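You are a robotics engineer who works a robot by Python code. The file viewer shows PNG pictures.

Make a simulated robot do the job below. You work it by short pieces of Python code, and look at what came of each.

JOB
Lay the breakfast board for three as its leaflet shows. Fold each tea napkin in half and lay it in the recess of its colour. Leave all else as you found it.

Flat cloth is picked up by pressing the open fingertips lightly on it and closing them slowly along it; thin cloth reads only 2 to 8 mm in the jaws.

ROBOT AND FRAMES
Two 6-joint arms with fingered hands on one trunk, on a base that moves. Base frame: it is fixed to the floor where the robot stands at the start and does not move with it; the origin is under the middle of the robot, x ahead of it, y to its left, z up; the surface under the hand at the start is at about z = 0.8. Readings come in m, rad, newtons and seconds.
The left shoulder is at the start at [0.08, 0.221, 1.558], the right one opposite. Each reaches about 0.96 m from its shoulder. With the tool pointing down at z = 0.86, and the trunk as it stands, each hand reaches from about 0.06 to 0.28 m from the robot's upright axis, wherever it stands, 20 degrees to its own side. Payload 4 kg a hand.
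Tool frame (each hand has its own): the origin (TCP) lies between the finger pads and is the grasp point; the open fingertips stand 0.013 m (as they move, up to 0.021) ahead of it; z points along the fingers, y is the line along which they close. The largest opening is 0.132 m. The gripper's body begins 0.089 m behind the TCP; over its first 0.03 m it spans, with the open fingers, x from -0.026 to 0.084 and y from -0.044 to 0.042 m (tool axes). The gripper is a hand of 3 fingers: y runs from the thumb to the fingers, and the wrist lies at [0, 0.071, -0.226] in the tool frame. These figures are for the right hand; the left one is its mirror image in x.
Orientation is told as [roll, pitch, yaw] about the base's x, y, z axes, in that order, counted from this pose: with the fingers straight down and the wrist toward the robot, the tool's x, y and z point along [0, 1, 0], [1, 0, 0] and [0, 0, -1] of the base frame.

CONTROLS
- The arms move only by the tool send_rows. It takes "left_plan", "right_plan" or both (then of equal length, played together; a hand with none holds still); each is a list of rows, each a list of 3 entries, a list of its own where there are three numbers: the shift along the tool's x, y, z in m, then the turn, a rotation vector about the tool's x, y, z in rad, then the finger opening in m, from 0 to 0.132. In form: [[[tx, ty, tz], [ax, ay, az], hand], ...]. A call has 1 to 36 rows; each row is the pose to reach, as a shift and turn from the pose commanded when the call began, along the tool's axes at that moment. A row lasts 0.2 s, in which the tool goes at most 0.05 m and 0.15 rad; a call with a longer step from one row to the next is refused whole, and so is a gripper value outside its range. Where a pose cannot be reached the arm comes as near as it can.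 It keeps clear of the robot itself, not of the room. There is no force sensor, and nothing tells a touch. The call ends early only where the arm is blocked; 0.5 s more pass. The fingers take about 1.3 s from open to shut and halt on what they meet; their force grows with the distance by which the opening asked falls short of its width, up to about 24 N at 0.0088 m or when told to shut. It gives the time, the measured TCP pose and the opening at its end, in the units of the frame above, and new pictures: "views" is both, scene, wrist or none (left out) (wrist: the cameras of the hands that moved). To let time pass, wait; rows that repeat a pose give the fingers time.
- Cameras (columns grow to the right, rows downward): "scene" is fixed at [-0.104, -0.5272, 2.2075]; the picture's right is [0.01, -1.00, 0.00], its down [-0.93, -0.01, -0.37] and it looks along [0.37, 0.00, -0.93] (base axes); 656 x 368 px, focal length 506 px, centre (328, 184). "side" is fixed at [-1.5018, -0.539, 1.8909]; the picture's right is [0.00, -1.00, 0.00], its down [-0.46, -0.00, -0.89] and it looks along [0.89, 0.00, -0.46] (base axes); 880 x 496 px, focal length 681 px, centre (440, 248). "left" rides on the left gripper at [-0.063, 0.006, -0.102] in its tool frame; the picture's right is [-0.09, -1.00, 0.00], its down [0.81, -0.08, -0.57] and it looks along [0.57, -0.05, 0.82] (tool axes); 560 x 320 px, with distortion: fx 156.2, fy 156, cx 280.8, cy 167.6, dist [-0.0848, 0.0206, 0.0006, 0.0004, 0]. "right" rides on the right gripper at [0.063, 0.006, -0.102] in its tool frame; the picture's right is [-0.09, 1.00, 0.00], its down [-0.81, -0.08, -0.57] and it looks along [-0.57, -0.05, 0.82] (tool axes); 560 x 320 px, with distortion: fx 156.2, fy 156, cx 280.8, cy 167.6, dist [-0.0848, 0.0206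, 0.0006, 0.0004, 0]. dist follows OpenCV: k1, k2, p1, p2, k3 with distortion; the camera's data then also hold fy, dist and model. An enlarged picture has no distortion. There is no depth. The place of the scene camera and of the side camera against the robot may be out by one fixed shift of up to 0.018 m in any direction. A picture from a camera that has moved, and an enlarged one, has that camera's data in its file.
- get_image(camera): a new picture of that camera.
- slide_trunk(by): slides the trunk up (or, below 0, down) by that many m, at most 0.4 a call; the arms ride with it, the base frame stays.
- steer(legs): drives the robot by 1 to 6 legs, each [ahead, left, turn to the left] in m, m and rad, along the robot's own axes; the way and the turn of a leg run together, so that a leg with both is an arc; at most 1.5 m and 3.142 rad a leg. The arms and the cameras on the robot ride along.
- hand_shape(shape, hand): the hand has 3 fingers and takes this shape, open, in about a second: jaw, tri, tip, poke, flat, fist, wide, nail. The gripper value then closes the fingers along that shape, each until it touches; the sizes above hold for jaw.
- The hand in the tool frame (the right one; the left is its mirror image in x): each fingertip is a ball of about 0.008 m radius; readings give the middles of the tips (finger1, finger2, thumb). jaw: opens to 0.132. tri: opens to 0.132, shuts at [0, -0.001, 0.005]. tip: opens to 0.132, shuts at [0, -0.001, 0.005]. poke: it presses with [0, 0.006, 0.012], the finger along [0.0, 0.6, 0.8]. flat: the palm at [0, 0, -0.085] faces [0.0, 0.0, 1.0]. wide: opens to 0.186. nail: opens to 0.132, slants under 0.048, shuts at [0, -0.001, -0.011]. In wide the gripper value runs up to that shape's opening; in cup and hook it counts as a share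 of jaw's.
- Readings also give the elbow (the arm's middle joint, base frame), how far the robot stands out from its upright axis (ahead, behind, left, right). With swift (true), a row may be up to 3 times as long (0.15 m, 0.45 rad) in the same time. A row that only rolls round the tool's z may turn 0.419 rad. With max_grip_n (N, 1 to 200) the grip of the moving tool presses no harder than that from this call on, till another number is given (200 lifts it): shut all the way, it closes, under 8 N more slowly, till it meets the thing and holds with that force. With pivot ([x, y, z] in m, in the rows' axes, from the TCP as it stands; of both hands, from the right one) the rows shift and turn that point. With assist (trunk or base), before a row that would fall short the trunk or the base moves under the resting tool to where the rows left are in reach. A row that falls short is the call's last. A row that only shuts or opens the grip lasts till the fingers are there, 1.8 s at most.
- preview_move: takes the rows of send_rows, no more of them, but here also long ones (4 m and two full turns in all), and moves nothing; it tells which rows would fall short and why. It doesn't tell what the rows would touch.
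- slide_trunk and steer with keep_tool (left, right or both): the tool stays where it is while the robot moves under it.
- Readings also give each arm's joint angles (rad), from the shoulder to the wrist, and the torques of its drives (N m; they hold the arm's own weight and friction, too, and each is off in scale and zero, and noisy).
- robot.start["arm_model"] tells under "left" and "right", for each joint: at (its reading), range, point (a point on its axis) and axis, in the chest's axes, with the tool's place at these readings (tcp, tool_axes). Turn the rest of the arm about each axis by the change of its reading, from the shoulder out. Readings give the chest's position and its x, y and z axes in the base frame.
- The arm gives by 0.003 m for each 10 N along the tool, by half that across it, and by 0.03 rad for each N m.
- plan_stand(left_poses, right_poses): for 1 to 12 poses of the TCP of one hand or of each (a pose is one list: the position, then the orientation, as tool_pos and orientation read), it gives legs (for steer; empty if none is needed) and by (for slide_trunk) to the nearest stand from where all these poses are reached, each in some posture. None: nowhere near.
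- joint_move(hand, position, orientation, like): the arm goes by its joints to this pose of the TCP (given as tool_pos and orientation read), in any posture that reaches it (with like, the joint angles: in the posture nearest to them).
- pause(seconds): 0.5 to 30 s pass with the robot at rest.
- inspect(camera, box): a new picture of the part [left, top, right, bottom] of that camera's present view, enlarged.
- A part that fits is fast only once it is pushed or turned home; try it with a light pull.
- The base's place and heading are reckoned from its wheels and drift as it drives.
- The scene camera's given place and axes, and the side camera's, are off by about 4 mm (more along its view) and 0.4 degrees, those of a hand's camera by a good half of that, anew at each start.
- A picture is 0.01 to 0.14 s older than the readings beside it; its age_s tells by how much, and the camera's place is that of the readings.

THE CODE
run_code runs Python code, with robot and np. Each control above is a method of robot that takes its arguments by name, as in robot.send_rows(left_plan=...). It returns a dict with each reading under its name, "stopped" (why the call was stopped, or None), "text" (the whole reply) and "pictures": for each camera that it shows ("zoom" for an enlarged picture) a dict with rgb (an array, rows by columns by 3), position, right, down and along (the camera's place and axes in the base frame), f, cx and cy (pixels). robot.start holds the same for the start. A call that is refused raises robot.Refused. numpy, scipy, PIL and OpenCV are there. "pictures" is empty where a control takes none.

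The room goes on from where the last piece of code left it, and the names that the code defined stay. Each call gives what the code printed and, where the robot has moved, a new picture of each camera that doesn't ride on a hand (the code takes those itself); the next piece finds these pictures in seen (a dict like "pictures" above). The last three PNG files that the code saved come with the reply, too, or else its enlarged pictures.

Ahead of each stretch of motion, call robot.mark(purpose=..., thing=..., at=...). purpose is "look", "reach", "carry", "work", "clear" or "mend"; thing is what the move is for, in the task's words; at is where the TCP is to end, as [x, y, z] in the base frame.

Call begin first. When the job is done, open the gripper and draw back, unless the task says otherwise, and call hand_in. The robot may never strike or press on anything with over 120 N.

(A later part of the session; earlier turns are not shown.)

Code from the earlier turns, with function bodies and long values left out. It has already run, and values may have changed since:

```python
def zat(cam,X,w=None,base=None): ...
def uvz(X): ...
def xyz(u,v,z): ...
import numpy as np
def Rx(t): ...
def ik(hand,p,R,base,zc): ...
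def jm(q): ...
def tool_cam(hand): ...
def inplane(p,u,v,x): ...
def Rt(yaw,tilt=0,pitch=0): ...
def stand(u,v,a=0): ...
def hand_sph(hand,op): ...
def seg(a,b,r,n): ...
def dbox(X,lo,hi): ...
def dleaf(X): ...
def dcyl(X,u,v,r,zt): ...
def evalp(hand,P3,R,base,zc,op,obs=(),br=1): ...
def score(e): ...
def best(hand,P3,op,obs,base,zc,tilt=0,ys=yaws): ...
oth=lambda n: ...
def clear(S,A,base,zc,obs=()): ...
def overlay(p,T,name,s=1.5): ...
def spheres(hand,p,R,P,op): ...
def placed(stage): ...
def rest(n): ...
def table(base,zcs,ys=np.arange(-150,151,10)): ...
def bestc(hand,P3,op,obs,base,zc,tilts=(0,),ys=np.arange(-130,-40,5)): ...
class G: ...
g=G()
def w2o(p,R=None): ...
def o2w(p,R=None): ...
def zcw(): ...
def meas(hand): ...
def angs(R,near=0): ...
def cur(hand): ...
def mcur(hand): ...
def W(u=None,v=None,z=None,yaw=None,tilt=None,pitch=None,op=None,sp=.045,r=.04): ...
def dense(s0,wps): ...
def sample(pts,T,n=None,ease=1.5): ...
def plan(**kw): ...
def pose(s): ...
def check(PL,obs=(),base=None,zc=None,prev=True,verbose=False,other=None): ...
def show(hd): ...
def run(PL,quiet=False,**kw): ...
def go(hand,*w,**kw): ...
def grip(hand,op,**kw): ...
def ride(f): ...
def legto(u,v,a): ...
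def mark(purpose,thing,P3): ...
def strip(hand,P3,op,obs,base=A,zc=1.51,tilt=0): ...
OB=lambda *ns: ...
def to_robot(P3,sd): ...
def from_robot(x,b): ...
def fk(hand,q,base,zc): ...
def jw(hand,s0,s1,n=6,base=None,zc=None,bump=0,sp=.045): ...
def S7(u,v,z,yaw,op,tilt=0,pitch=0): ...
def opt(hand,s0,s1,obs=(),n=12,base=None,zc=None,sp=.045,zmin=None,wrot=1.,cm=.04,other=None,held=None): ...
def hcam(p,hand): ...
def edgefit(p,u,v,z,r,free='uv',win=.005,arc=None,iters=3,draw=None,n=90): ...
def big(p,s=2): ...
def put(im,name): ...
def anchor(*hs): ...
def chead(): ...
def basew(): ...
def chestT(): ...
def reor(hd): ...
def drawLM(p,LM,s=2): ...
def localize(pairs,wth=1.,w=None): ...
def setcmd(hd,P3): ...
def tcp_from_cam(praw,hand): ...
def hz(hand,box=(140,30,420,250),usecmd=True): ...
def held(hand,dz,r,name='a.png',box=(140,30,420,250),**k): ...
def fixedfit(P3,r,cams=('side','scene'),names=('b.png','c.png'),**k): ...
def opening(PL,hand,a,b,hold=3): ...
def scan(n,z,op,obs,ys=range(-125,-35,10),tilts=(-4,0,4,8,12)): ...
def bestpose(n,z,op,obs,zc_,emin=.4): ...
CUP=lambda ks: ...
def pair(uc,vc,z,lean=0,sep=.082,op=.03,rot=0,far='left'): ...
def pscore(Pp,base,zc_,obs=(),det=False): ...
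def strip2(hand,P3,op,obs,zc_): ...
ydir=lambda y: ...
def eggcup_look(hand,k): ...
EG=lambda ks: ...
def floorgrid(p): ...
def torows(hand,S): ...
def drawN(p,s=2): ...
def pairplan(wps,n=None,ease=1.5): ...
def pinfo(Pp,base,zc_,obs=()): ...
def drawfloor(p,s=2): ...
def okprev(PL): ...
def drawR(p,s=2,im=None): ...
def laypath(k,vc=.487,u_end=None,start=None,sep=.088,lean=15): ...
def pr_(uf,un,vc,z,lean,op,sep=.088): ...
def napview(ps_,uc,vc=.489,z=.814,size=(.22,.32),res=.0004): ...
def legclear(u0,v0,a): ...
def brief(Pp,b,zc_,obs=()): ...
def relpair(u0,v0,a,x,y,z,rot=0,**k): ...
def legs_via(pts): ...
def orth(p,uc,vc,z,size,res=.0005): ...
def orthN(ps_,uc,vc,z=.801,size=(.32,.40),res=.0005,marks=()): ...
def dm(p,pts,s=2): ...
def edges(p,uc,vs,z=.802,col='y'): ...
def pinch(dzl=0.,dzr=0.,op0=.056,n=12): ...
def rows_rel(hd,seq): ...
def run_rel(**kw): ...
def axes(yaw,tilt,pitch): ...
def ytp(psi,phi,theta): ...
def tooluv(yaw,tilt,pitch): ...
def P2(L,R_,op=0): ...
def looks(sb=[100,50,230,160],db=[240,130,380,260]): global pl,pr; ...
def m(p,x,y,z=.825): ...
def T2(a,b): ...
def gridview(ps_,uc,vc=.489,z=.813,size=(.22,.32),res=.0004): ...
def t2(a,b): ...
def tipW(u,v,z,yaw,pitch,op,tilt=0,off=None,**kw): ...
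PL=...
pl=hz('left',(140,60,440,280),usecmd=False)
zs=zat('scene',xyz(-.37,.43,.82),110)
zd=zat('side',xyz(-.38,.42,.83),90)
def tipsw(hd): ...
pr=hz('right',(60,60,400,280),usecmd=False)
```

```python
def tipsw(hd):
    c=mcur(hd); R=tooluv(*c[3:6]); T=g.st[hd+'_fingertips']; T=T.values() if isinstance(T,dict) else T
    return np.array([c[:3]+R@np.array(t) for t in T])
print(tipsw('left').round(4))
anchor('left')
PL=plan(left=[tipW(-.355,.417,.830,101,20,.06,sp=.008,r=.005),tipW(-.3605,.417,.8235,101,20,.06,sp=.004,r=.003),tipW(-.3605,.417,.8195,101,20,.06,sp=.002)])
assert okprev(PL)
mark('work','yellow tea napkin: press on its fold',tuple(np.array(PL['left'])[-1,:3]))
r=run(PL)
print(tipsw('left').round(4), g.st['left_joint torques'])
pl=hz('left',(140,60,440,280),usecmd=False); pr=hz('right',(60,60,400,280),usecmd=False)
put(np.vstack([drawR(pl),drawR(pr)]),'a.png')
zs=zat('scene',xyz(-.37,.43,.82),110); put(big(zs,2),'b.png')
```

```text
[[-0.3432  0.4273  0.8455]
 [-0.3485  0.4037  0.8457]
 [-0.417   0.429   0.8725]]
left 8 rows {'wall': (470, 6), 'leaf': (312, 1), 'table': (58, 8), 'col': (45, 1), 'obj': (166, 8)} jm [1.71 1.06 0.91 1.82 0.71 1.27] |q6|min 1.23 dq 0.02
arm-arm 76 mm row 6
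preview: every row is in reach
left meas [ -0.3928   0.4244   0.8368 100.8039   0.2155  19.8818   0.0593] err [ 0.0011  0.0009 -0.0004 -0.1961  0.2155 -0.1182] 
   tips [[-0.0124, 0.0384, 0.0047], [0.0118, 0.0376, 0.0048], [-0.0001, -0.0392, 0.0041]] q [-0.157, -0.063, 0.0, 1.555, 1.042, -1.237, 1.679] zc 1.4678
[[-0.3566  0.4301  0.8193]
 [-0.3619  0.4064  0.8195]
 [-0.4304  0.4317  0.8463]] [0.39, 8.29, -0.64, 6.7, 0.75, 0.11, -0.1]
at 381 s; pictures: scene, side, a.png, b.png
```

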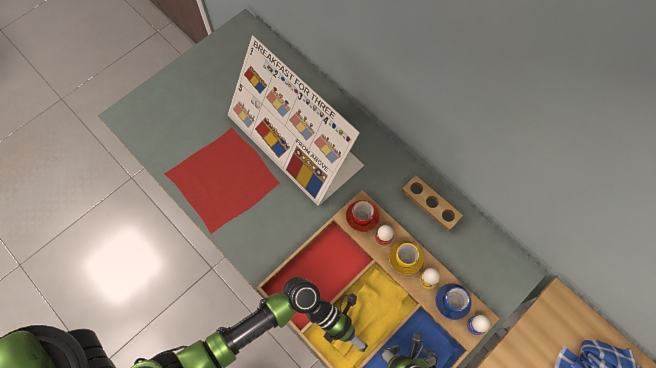

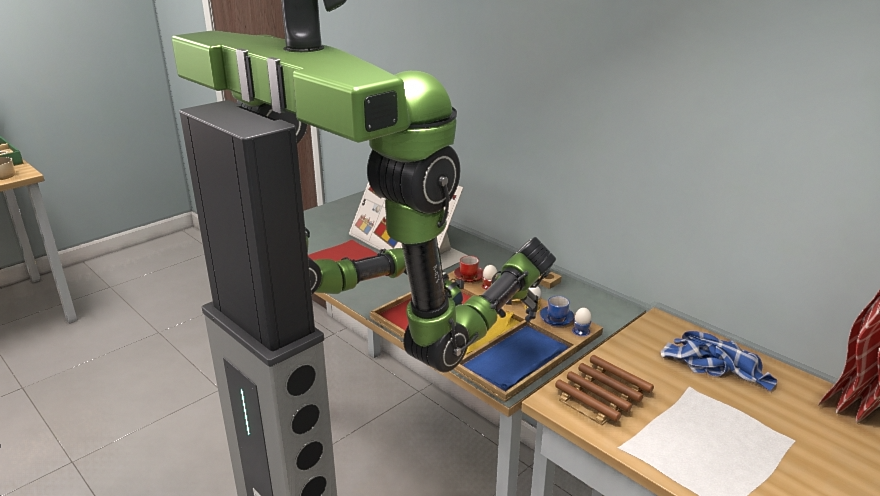

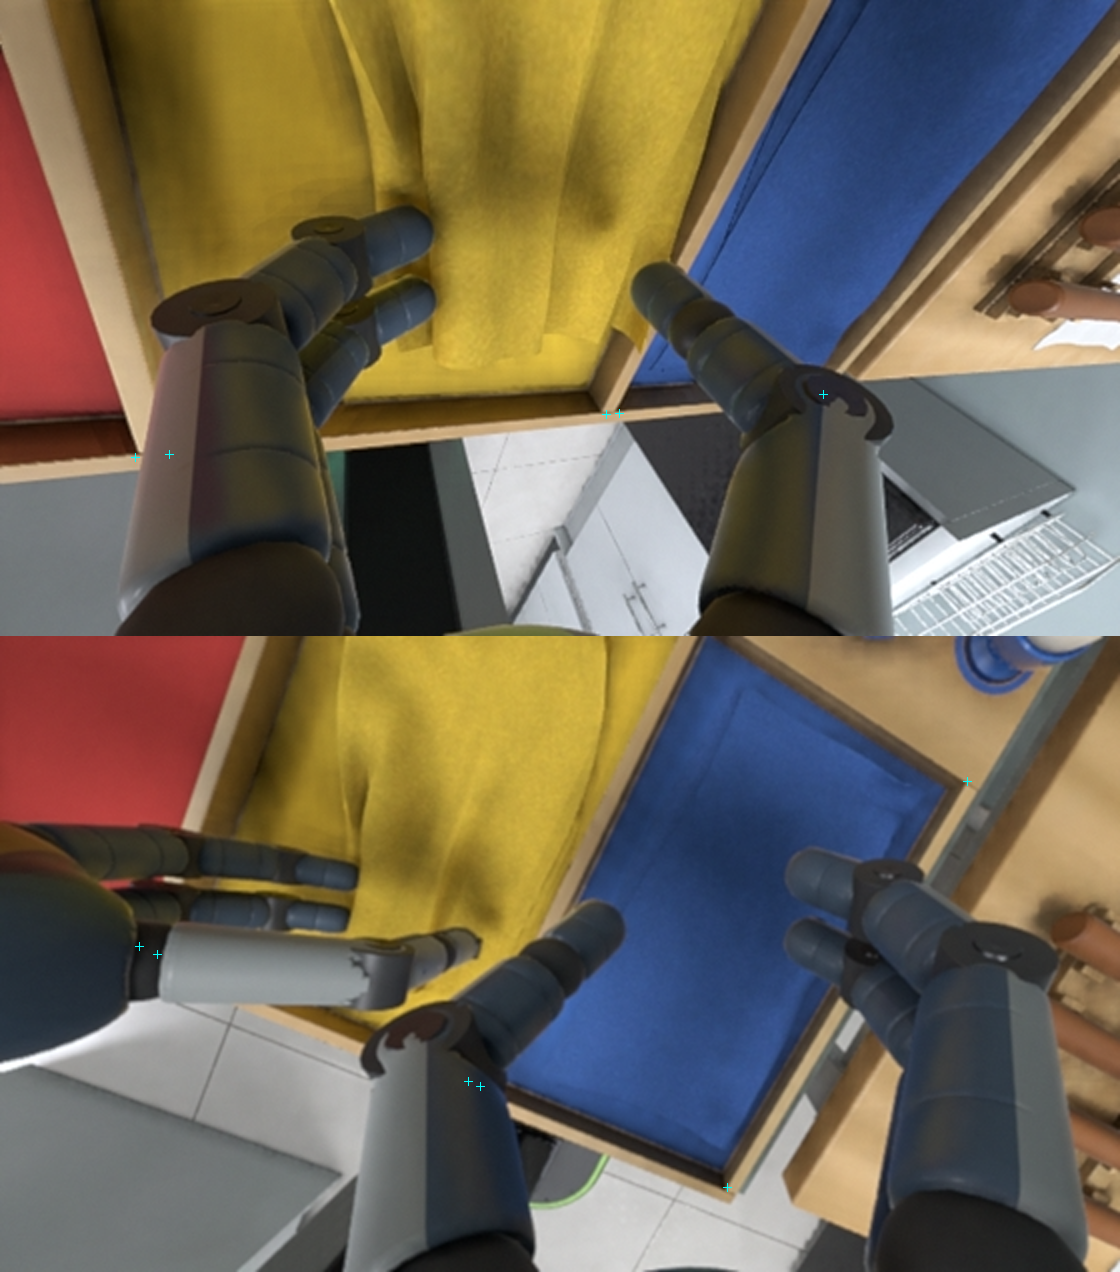

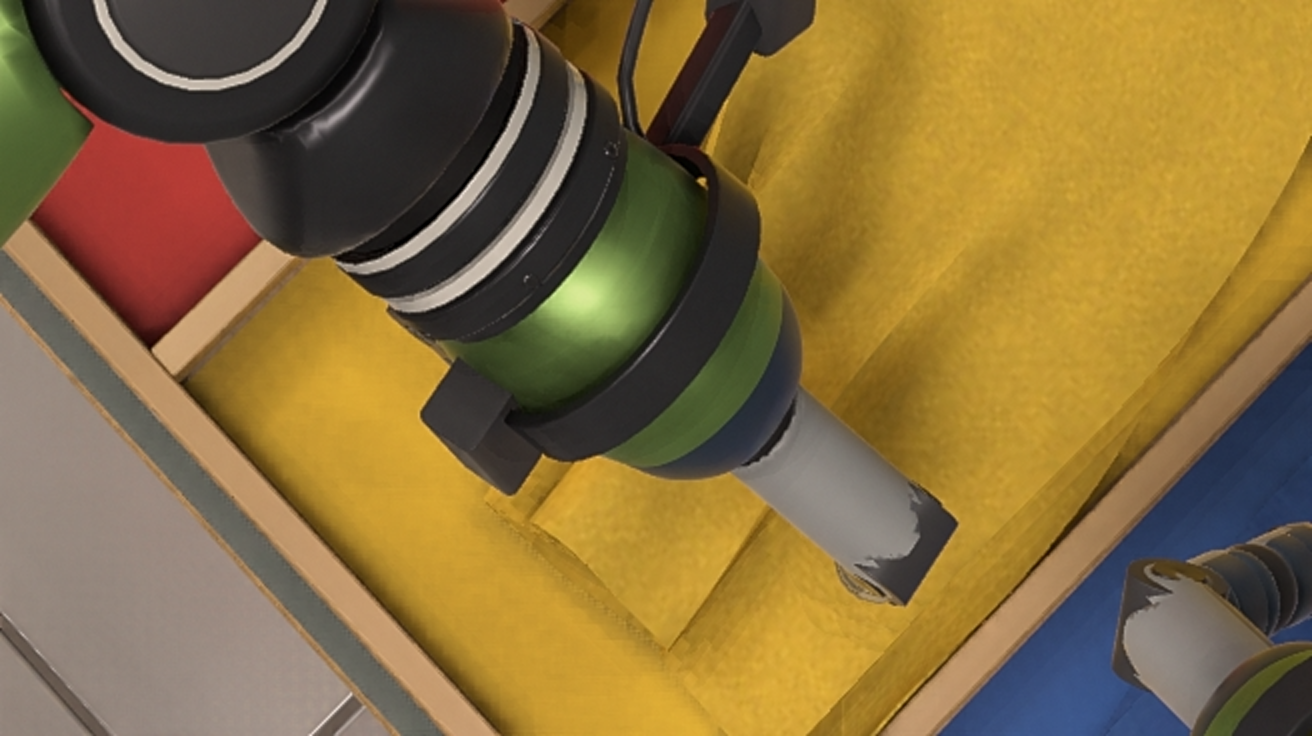

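```python
r=run_rel(left=[(-.0007,0,-.0015,.06),(-.0012,0,-.003,.06)])
print(tipsw('left').round(4), cur('left'))
```

```text
left [ -0.3943   0.4234   0.8356 100.7653   0.3234  19.8247   0.0593] [-0.5, 9.03, -0.61, 6.49, 0.75, 0.07, -0.1]
[[-0.3581  0.429   0.8181]
 [-0.3634  0.4054  0.8184]
 [-0.4319  0.4307  0.845 ]] [ -0.3951   0.4235   0.8342 101.       0.      20.       0.06  ]
at 382 s; pictures: scene, side
```

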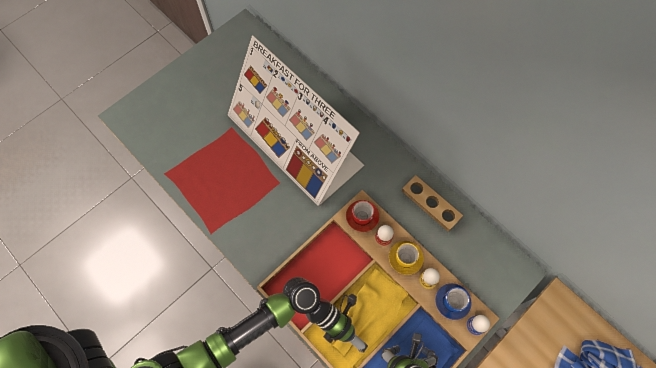

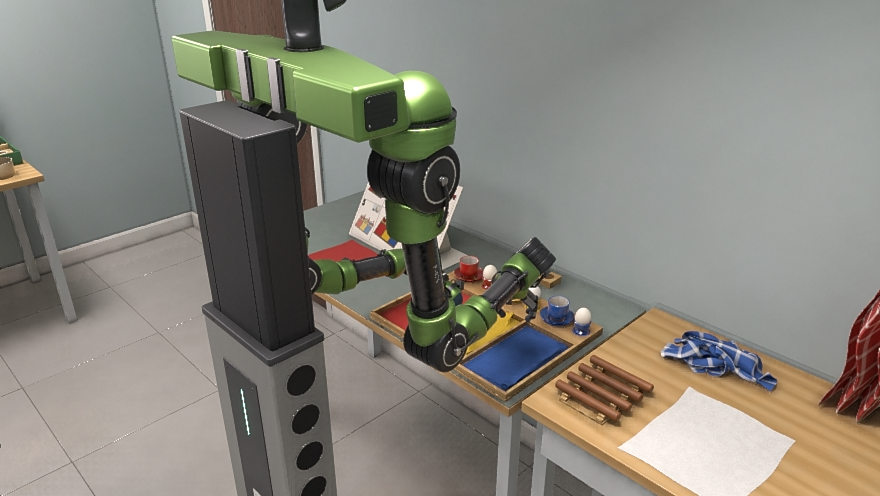

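```python
mark('work','yellow tea napkin: draw its fold straight',(-.359,.412,.834))
r=run_rel(left=[(0,0,-.0018,.06),(.003,-.001,-.002,.06),(.008,-.003,-.002,.06),(.013,-.0045,-.002,.06),(.018,-.006,-.002,.06)])
print(tipsw('left').round(4), cur('left'))
pl=hz('left',(140,60,440,280),usecmd=False); pr=hz('right',(60,60,400,280),usecmd=False)
put(np.vstack([drawR(pl),drawR(pr)]),'a.png')
zs=zat('scene',xyz(-.37,.43,.82),110); put(big(zs,2),'b.png')
```

```text
left [ -0.3772   0.4181   0.8364 100.7661   0.1616  19.8817   0.059 ] [0.78, 6.24, -0.68, 5.13, -0.13, -0.13, -0.09]
[[-0.341   0.4238  0.8189]
 [-0.3468  0.4001  0.8194]
 [-0.4147  0.4254  0.8459]] [ -0.3771   0.4175   0.8322 101.       0.      20.       0.06  ]
at 383 s; pictures: scene, side, a.png, b.png
```

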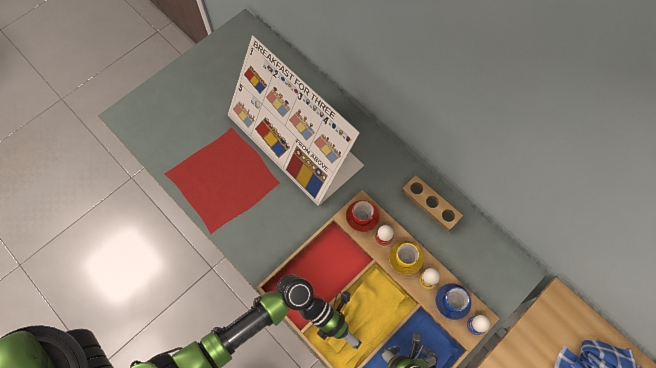

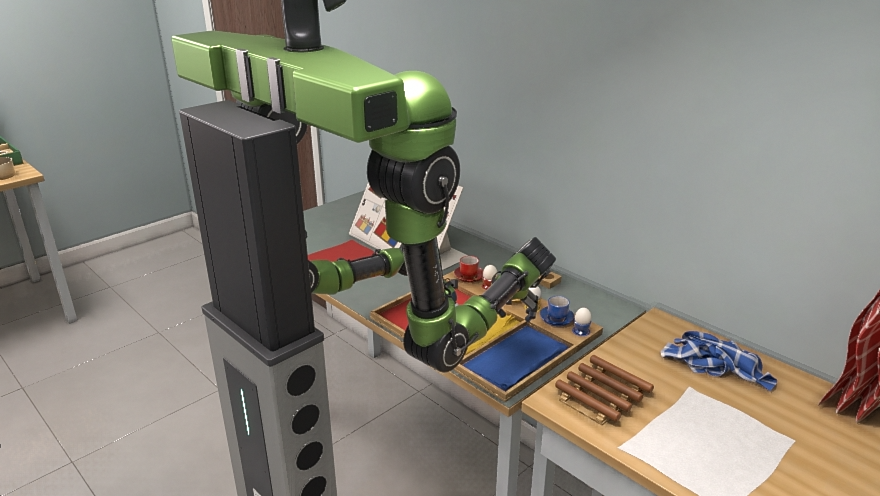

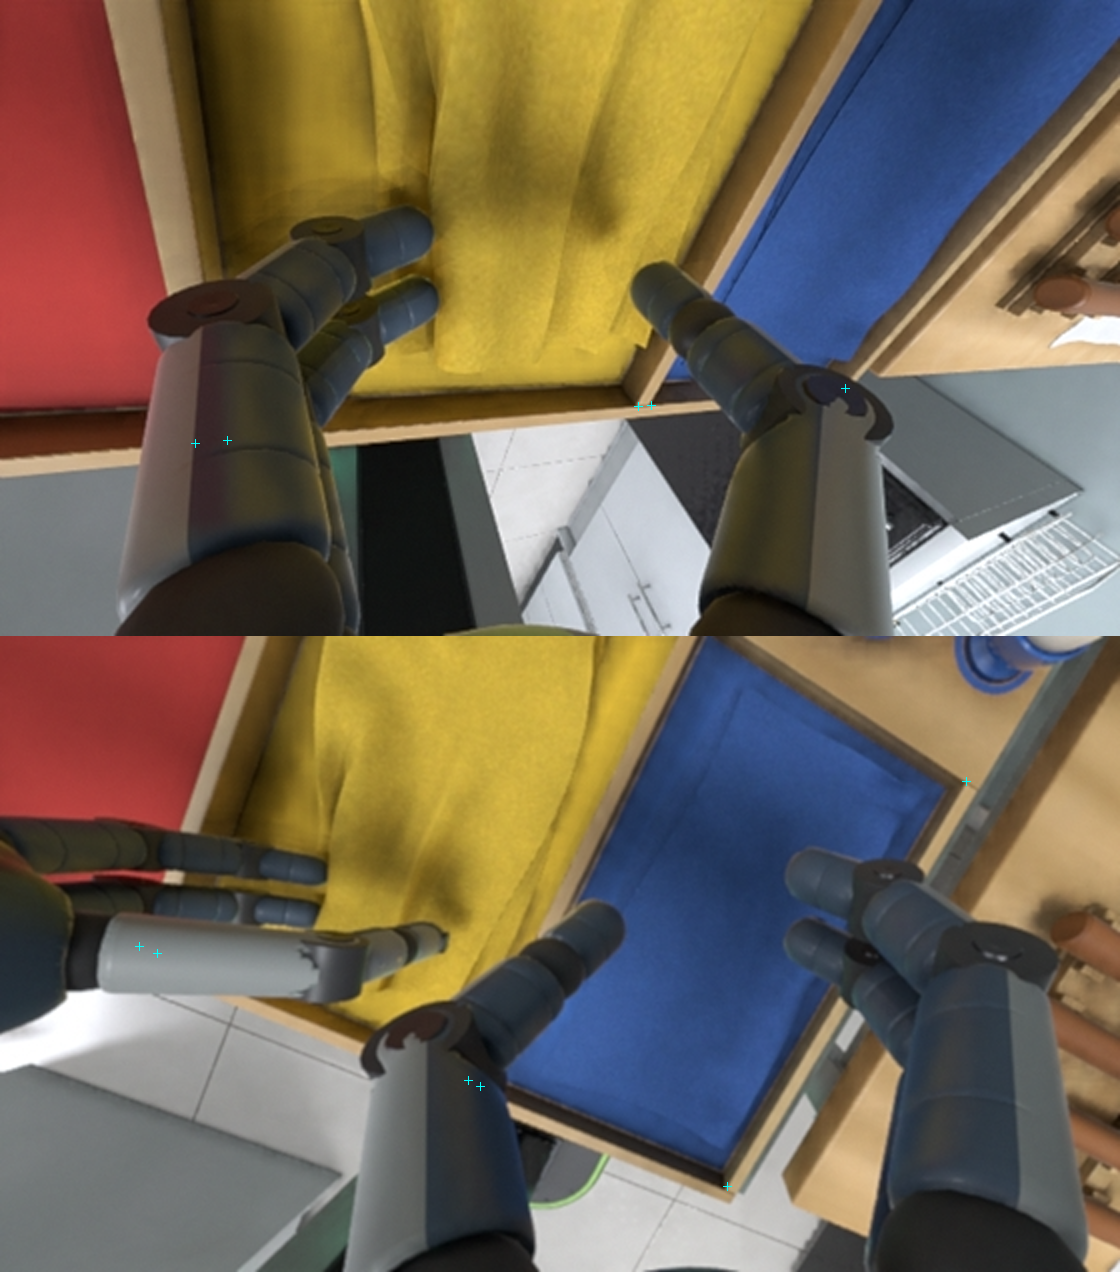

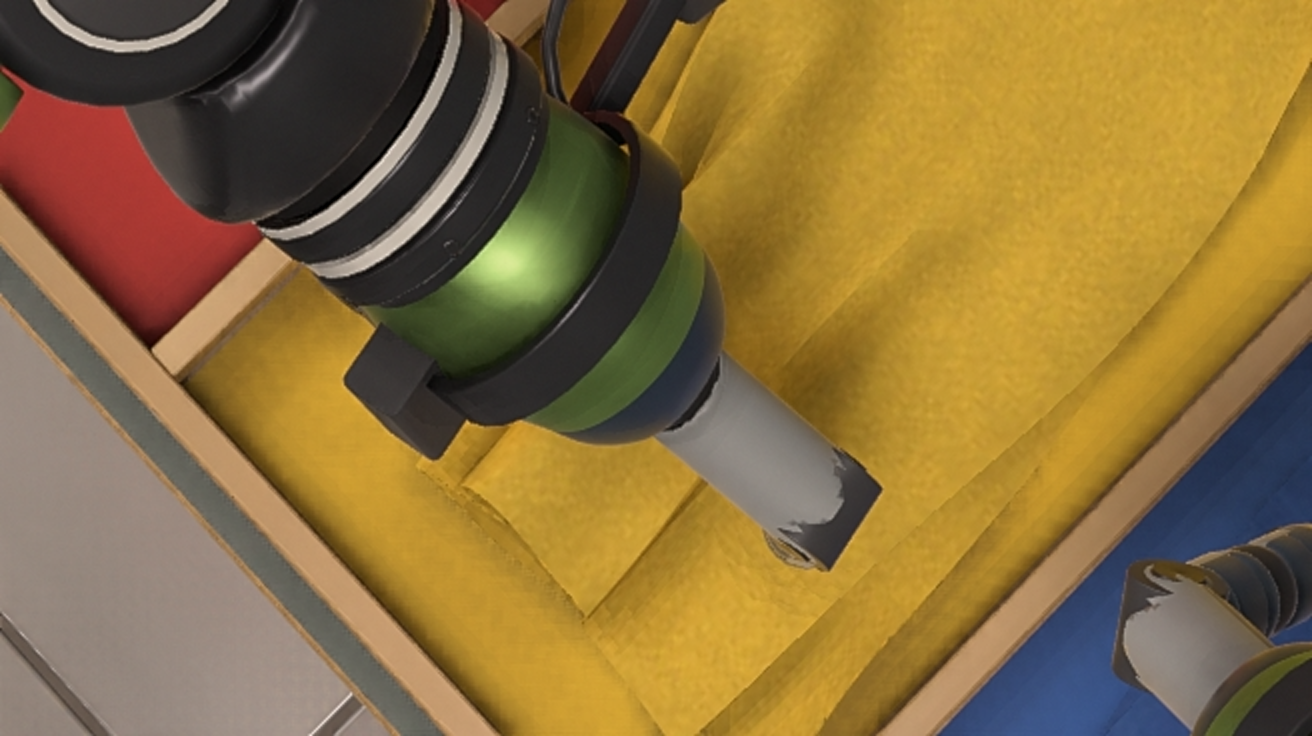

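```python
zs2=zat('scene',xyz(-.376,.47,.82),190)
pr=hz('right',(60,0,400,250),usecmd=False); pl=hz('left',(110,0,470,260),usecmd=False)
put(gridview([zs2,pl,pr],-.376),'a.png')
```

```text
at 383 s; pictures: a.png
```

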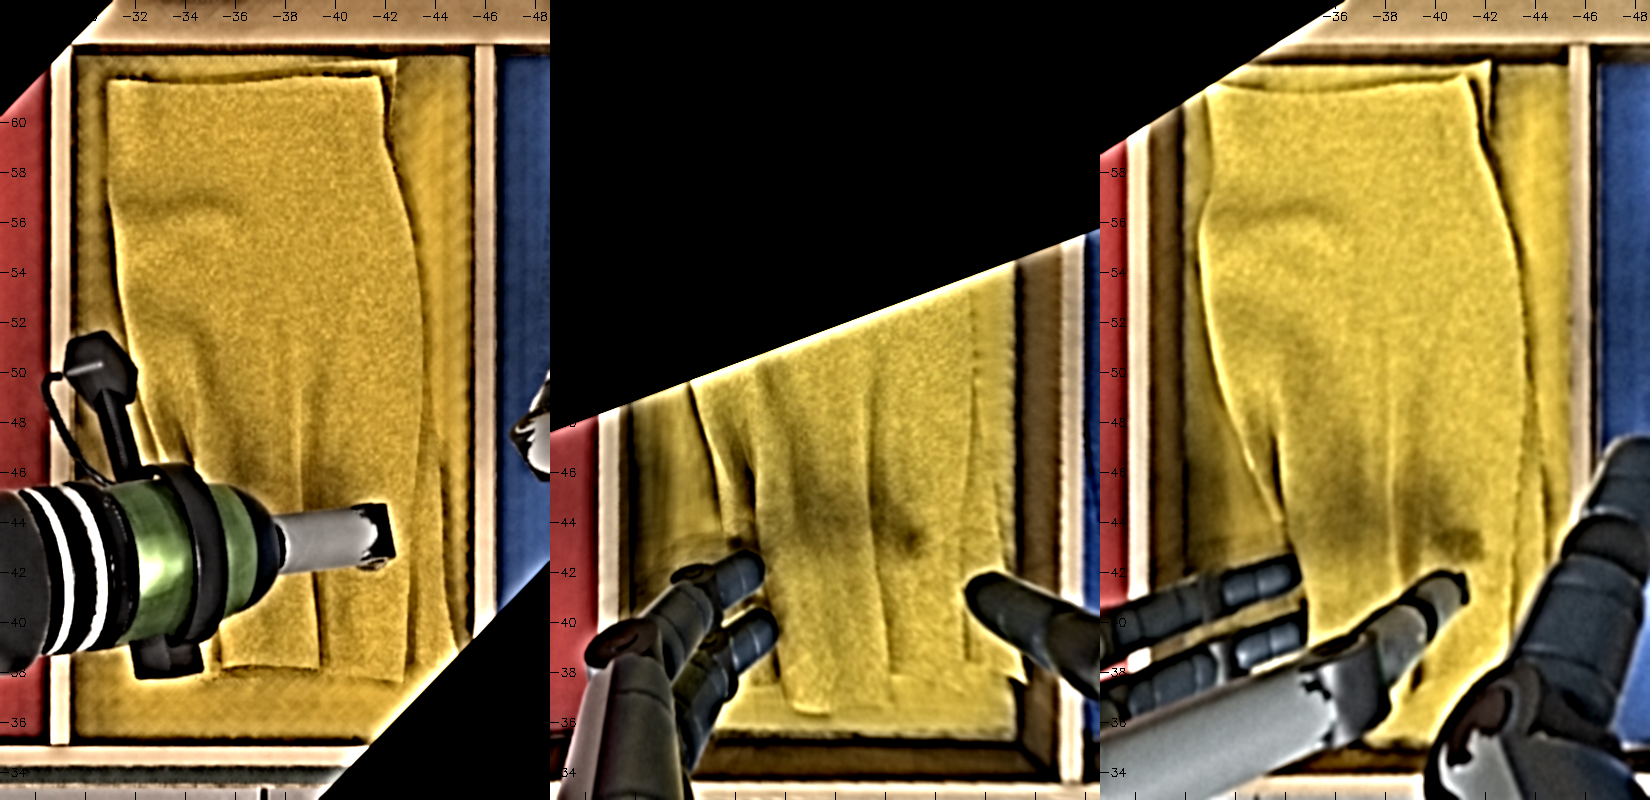

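```python
c=cur('left'); R=tooluv(*c[3:6]); t0=c[:3]+R@np.array([0,.038,.005]); print('cmd tip',t0.round(4))
PL=plan(left=[tipW(t0[0]+.010,t0[1]-.005,t0[2],99,12,.06,sp=.004,r=.003),tipW(t0[0]+.020,t0[1]-.010,t0[2]+.0005,96,6,.06,sp=.004)])
assert okprev(PL); print(np.array(PL['left']).round(3))
```

```text
cmd tip [-0.3437  0.411   0.8145]
left 8 rows {'wall': (476, 1), 'leaf': (304, 1), 'table': (54, 1), 'col': (46, 1), 'obj': (171, 1)} jm [1.67 1.07 0.95 1.83 0.67 1.24] |q6|min 1.27 dq 0.05
arm-arm 95 mm row 1
preview: every row is in reach
[[ -0.376   0.417   0.832 100.789   0.     19.156   0.06 ]
 [ -0.374   0.415   0.83  100.209   0.     16.836   0.06 ]
 [ -0.372   0.413   0.829  99.576   0.     14.305   0.06 ]
 [ -0.369   0.411   0.827  98.871   0.     11.965   0.06 ]
 [ -0.367   0.409   0.826  98.019   0.     10.038   0.06 ]
 [ -0.364   0.407   0.825  97.122   0.      8.243   0.06 ]
 [ -0.362   0.406   0.824  96.299   0.      6.598   0.06 ]
 [ -0.361   0.405   0.824  96.      0.      6.      0.06 ]]
at 383 s; pictures: scene, side
```

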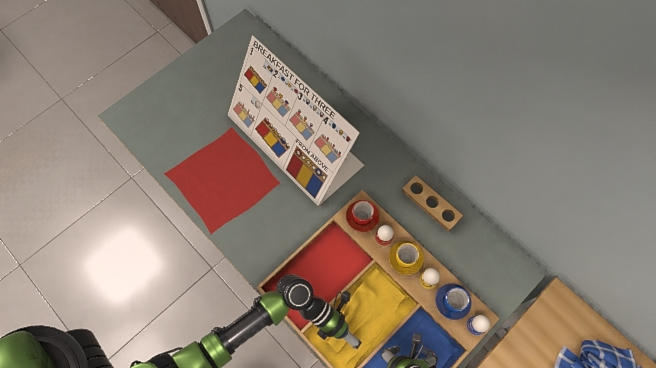

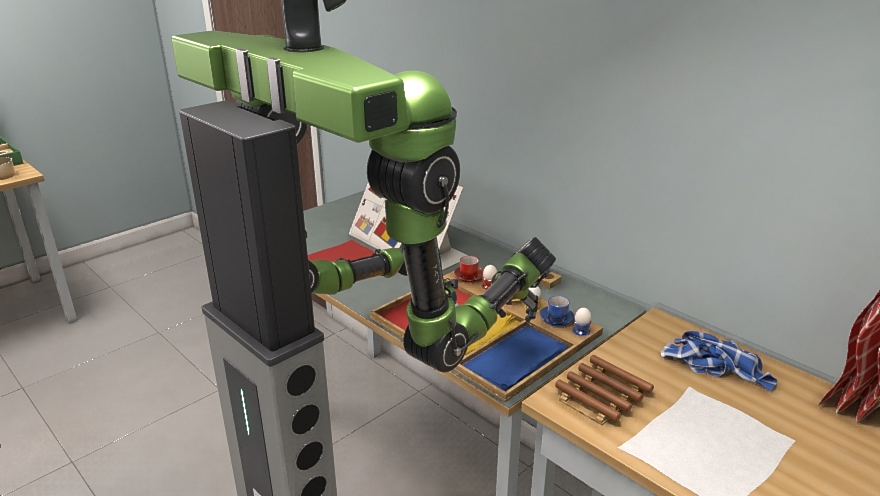

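```python
mark('work','yellow tea napkin: draw its fold straight',(-.361,.405,.827))
r=run(PL)
print(tipsw('left').round(4), g.st['left_joint torques'])
zs2=zat('scene',xyz(-.376,.47,.82),190)
pr=hz('right',(60,0,400,250),usecmd=False); pl=hz('left',(110,30,470,290),usecmd=False)
put(gridview([zs2,pl,pr],-.376),'a.png')
put(np.vstack([drawR(pl),drawR(pr)]),'b.png')
```

```text
left meas [-0.3606  0.4056  0.8266 95.5476  0.057   5.7296  0.0601] err [ 0.0001  0.0007  0.0027 -0.4524  0.057  -0.2704] 
   tips [[-0.0119, 0.0393, 0.0043], [0.0121, 0.0384, 0.0045], [-0.0001, -0.0392, 0.0041]] q [-0.201, -0.065, 0.0, 1.611, 0.78, -1.342, 1.763] zc 1.4682
[[-0.321   0.4137  0.8184]
 [-0.3242  0.3899  0.8183]
 [-0.3998  0.4095  0.8264]] [0.15, 5.82, -0.58, 5.05, 0.14, -0.28, 0.02]
at 386 s; pictures: scene, side, a.png, b.png
```

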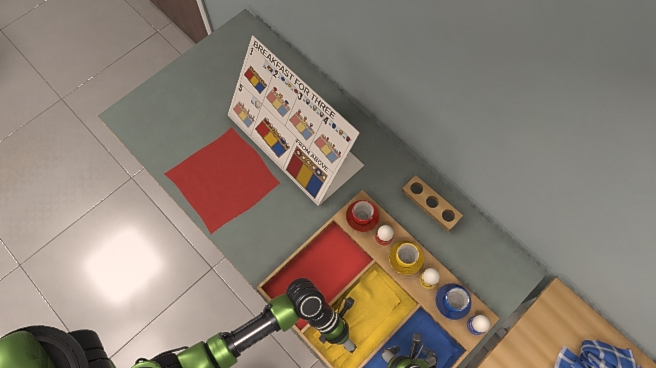

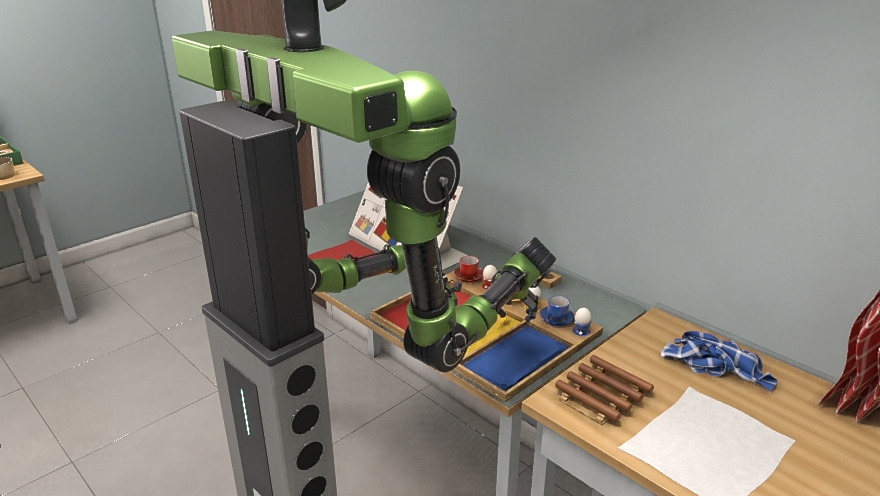

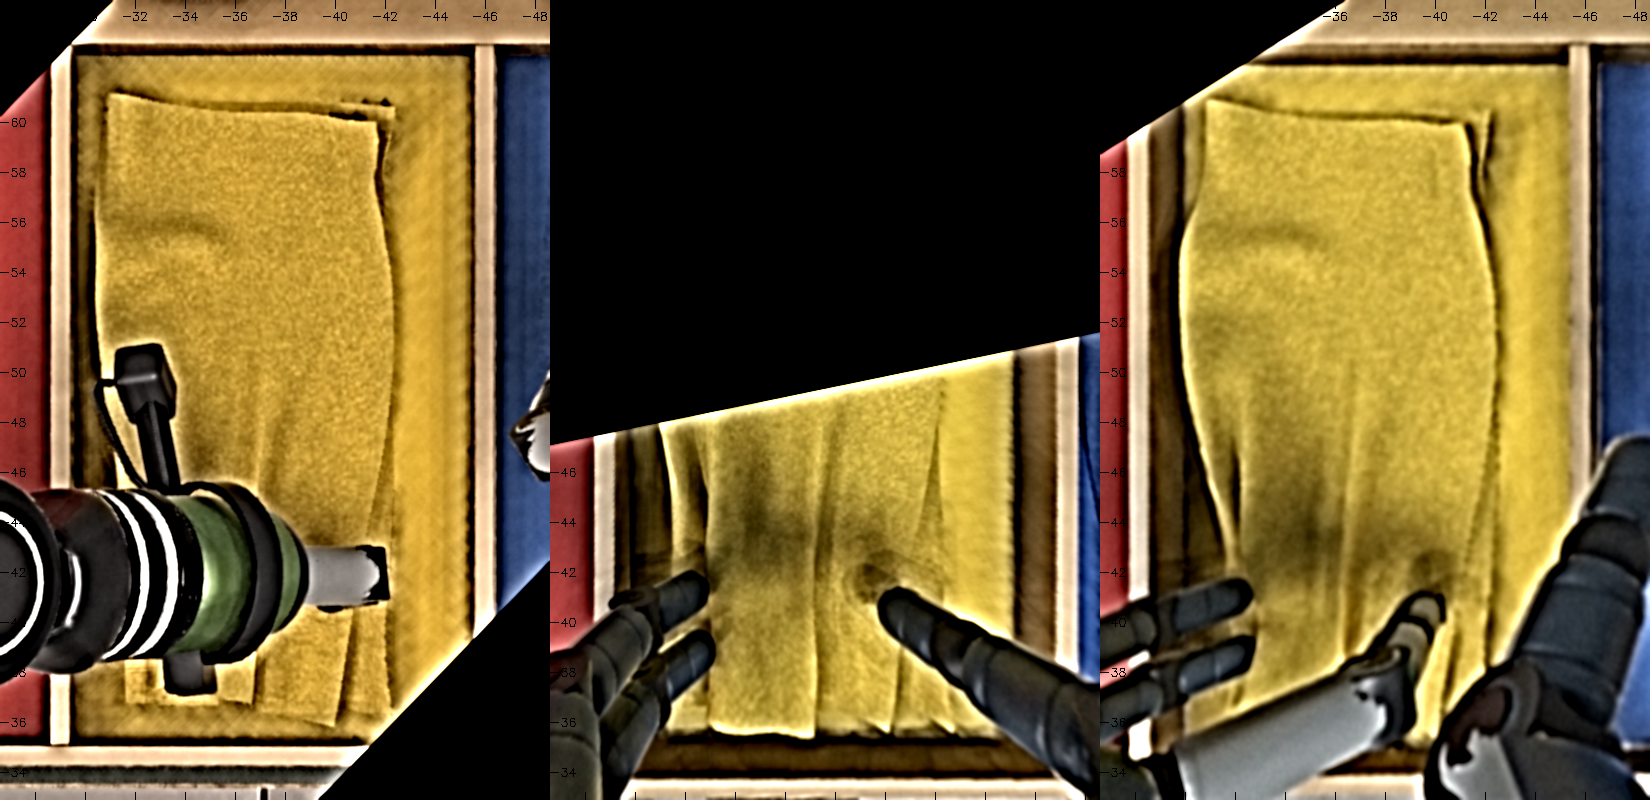

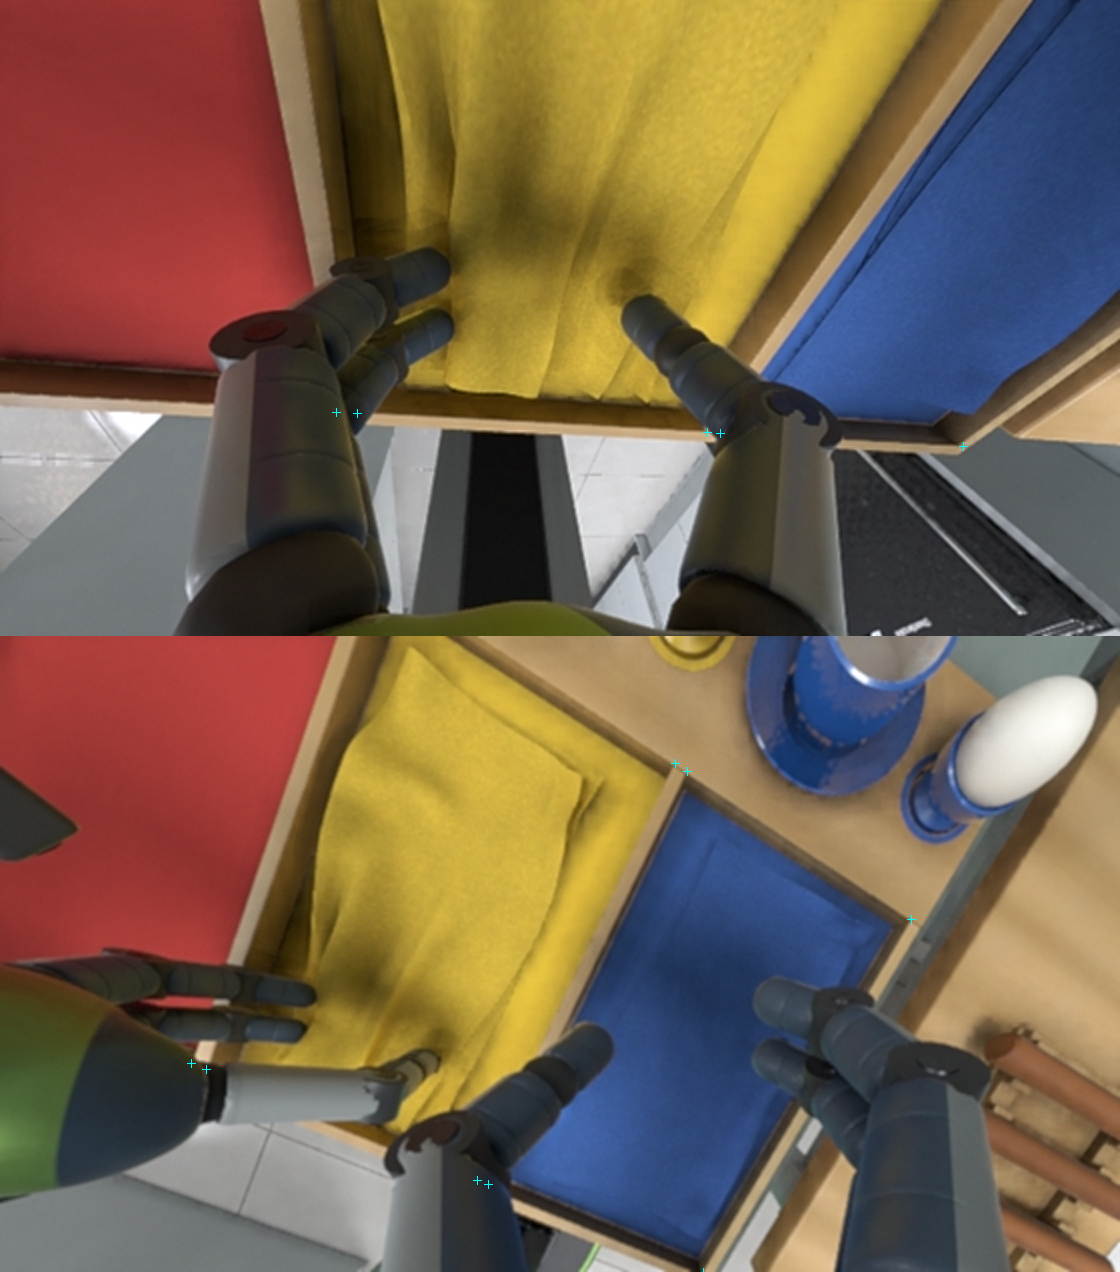

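```python
anchor('left')
PL=plan(left=[tipW(-.321,.401,.838,95,4,.06,sp=.012,r=.008),tipW(-.326,.399,.857,93,0,.05,sp=.012,r=.008),tipW(-.339,.398,.853,93,-1.5,.05,sp=.008,r=.006),tipW(-.335,.398,.837,93,-1.5,.05,sp=.007,r=.006),tipW(-.3275,.398,.8225,93,-1.5,.05,sp=.005,r=.003),tipW(-.3275,.398,.8165,93,-1.5,.05,sp=.003)])
assert okprev(PL)
mark('work','yellow tea napkin: press the pleat flat',tuple(np.array(PL['left'])[-1,:3]))
r=run(PL)
print(tipsw('left').round(4), g.st['left_joint torques'])
zs2=zat('scene',xyz(-.376,.47,.82),190)
pr=hz('right',(60,30,400,280),usecmd=False); pl=hz('left',(110,30,470,290),usecmd=False)
put(gridview([zs2,pl,pr],-.376),'a.png')
put(np.vstack([drawR(pl),drawR(pr)]),'b.png')
```

```text
left 14 rows {'wall': (481, 1), 'leaf': (319, 1), 'table': (77, 1), 'col': (46, 2), 'obj': (176, 1)} jm [1.57 1.08 0.83 2.09 0.55 1.1 ] |q6|min 1.36 dq 0.05
arm-arm 80 mm row 6
preview: every row is in reach
left meas [-0.3615  0.3991  0.8242 92.6389  0.401  -1.0886  0.0508] err [-0.0009 -0.0006  0.0036 -0.3611  0.401   0.4114] 
   tips [[-0.0117, 0.0328, 0.0054], [0.0117, 0.0326, 0.0046], [0.0004, -0.0343, 0.0038]] q [-0.272, -0.047, 0.0, 1.607, 0.656, -1.37, 1.819] zc 1.4665
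[[-0.3281  0.4093  0.8193]
 [-0.3294  0.3859  0.8203]
 [-0.3957  0.4003  0.8198]] [0.87, 6.56, -0.61, 3.24, -0.8, 0.33, -0.33]
at 389 s; pictures: scene, side, a.png, b.png
```

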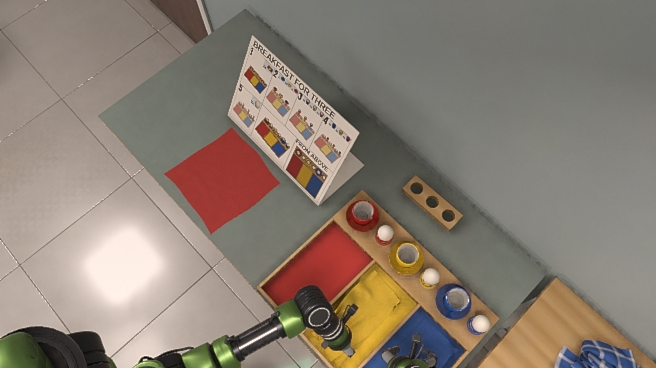

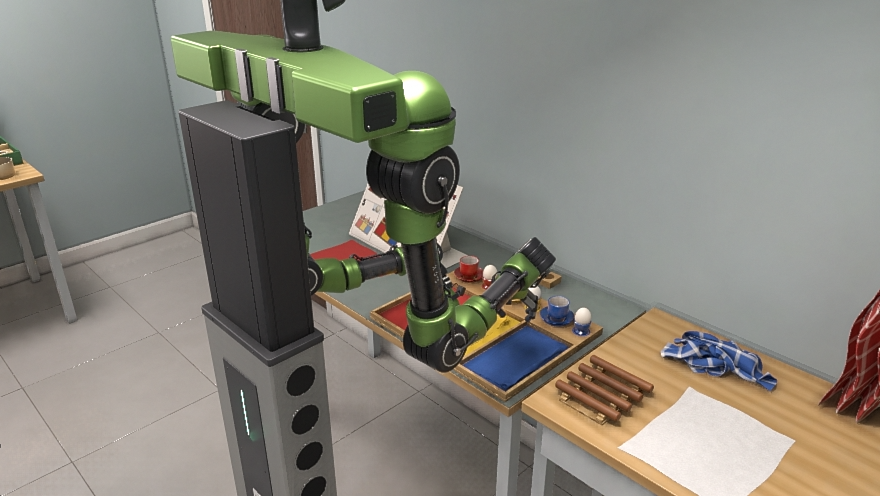

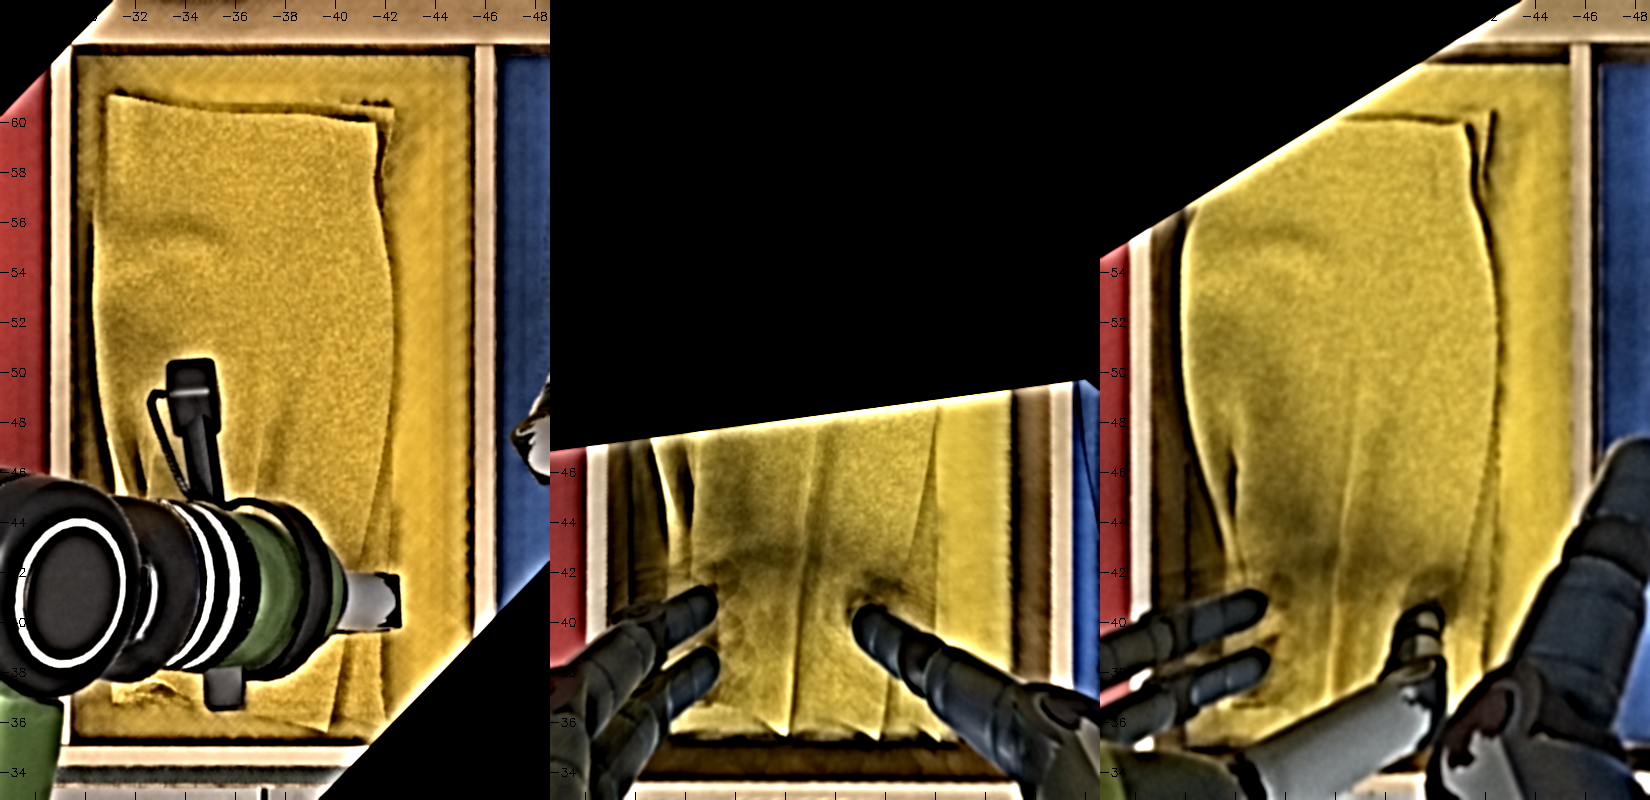

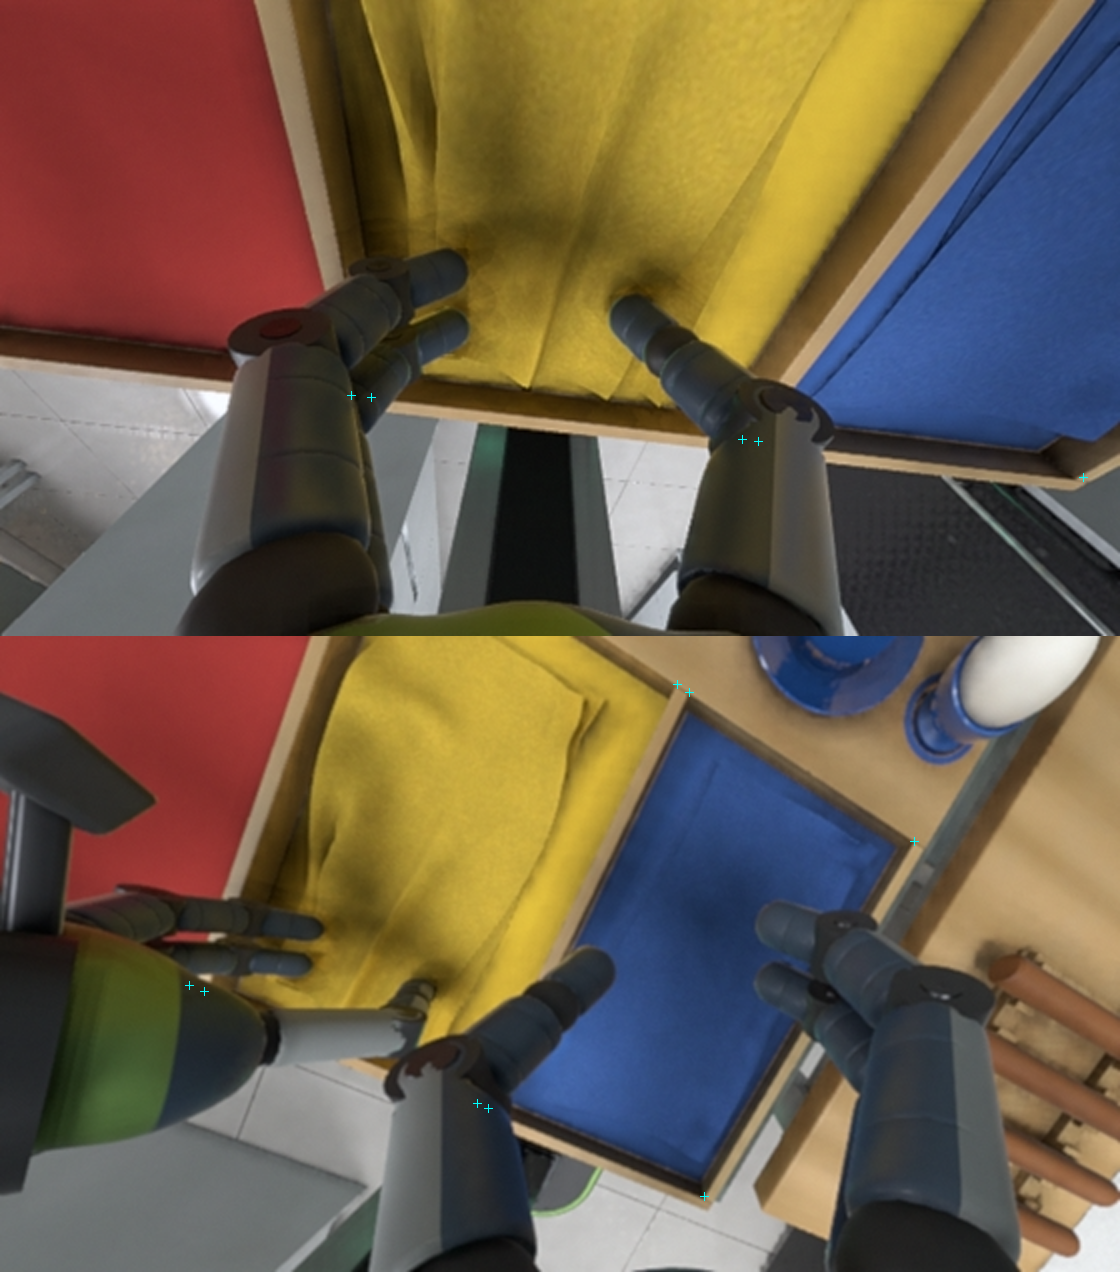

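```python
mark('work','yellow tea napkin: smooth the top layer',(-.371,.399,.823))
r=run_rel(left=[(-.002,0,.0003,.054),(-.004,0,.0005,.058),(-.006,0,.0005,.062),(-.008,0,.0005,.066),(-.0095,0,.0005,.069)])
print(tipsw('left').round(4), g.st['left_joint torques'])
zs2=zat('scene',xyz(-.376,.47,.82),190)
pr=hz('right',(60,30,400,280),usecmd=False); pl=hz('left',(110,30,470,290),usecmd=False)
put(gridview([zs2,pl,pr],-.376),'a.png')
put(np.vstack([drawR(pl),drawR(pr)]),'b.png')
```

```text
left [-0.3707  0.4002  0.8216 92.8104  0.401  -1.0313  0.0758] [-0.74, 6.16, -0.66, 4.49, -0.16, -0.13, -0.05]
[[-0.3274  0.4106  0.8175]
 [-0.327   0.3862  0.8172]
 [-0.4213  0.4022  0.8165]] [-0.74, 6.16, -0.66, 4.49, -0.16, -0.13, -0.05]
at 391 s; pictures: scene, side, a.png, b.png
```

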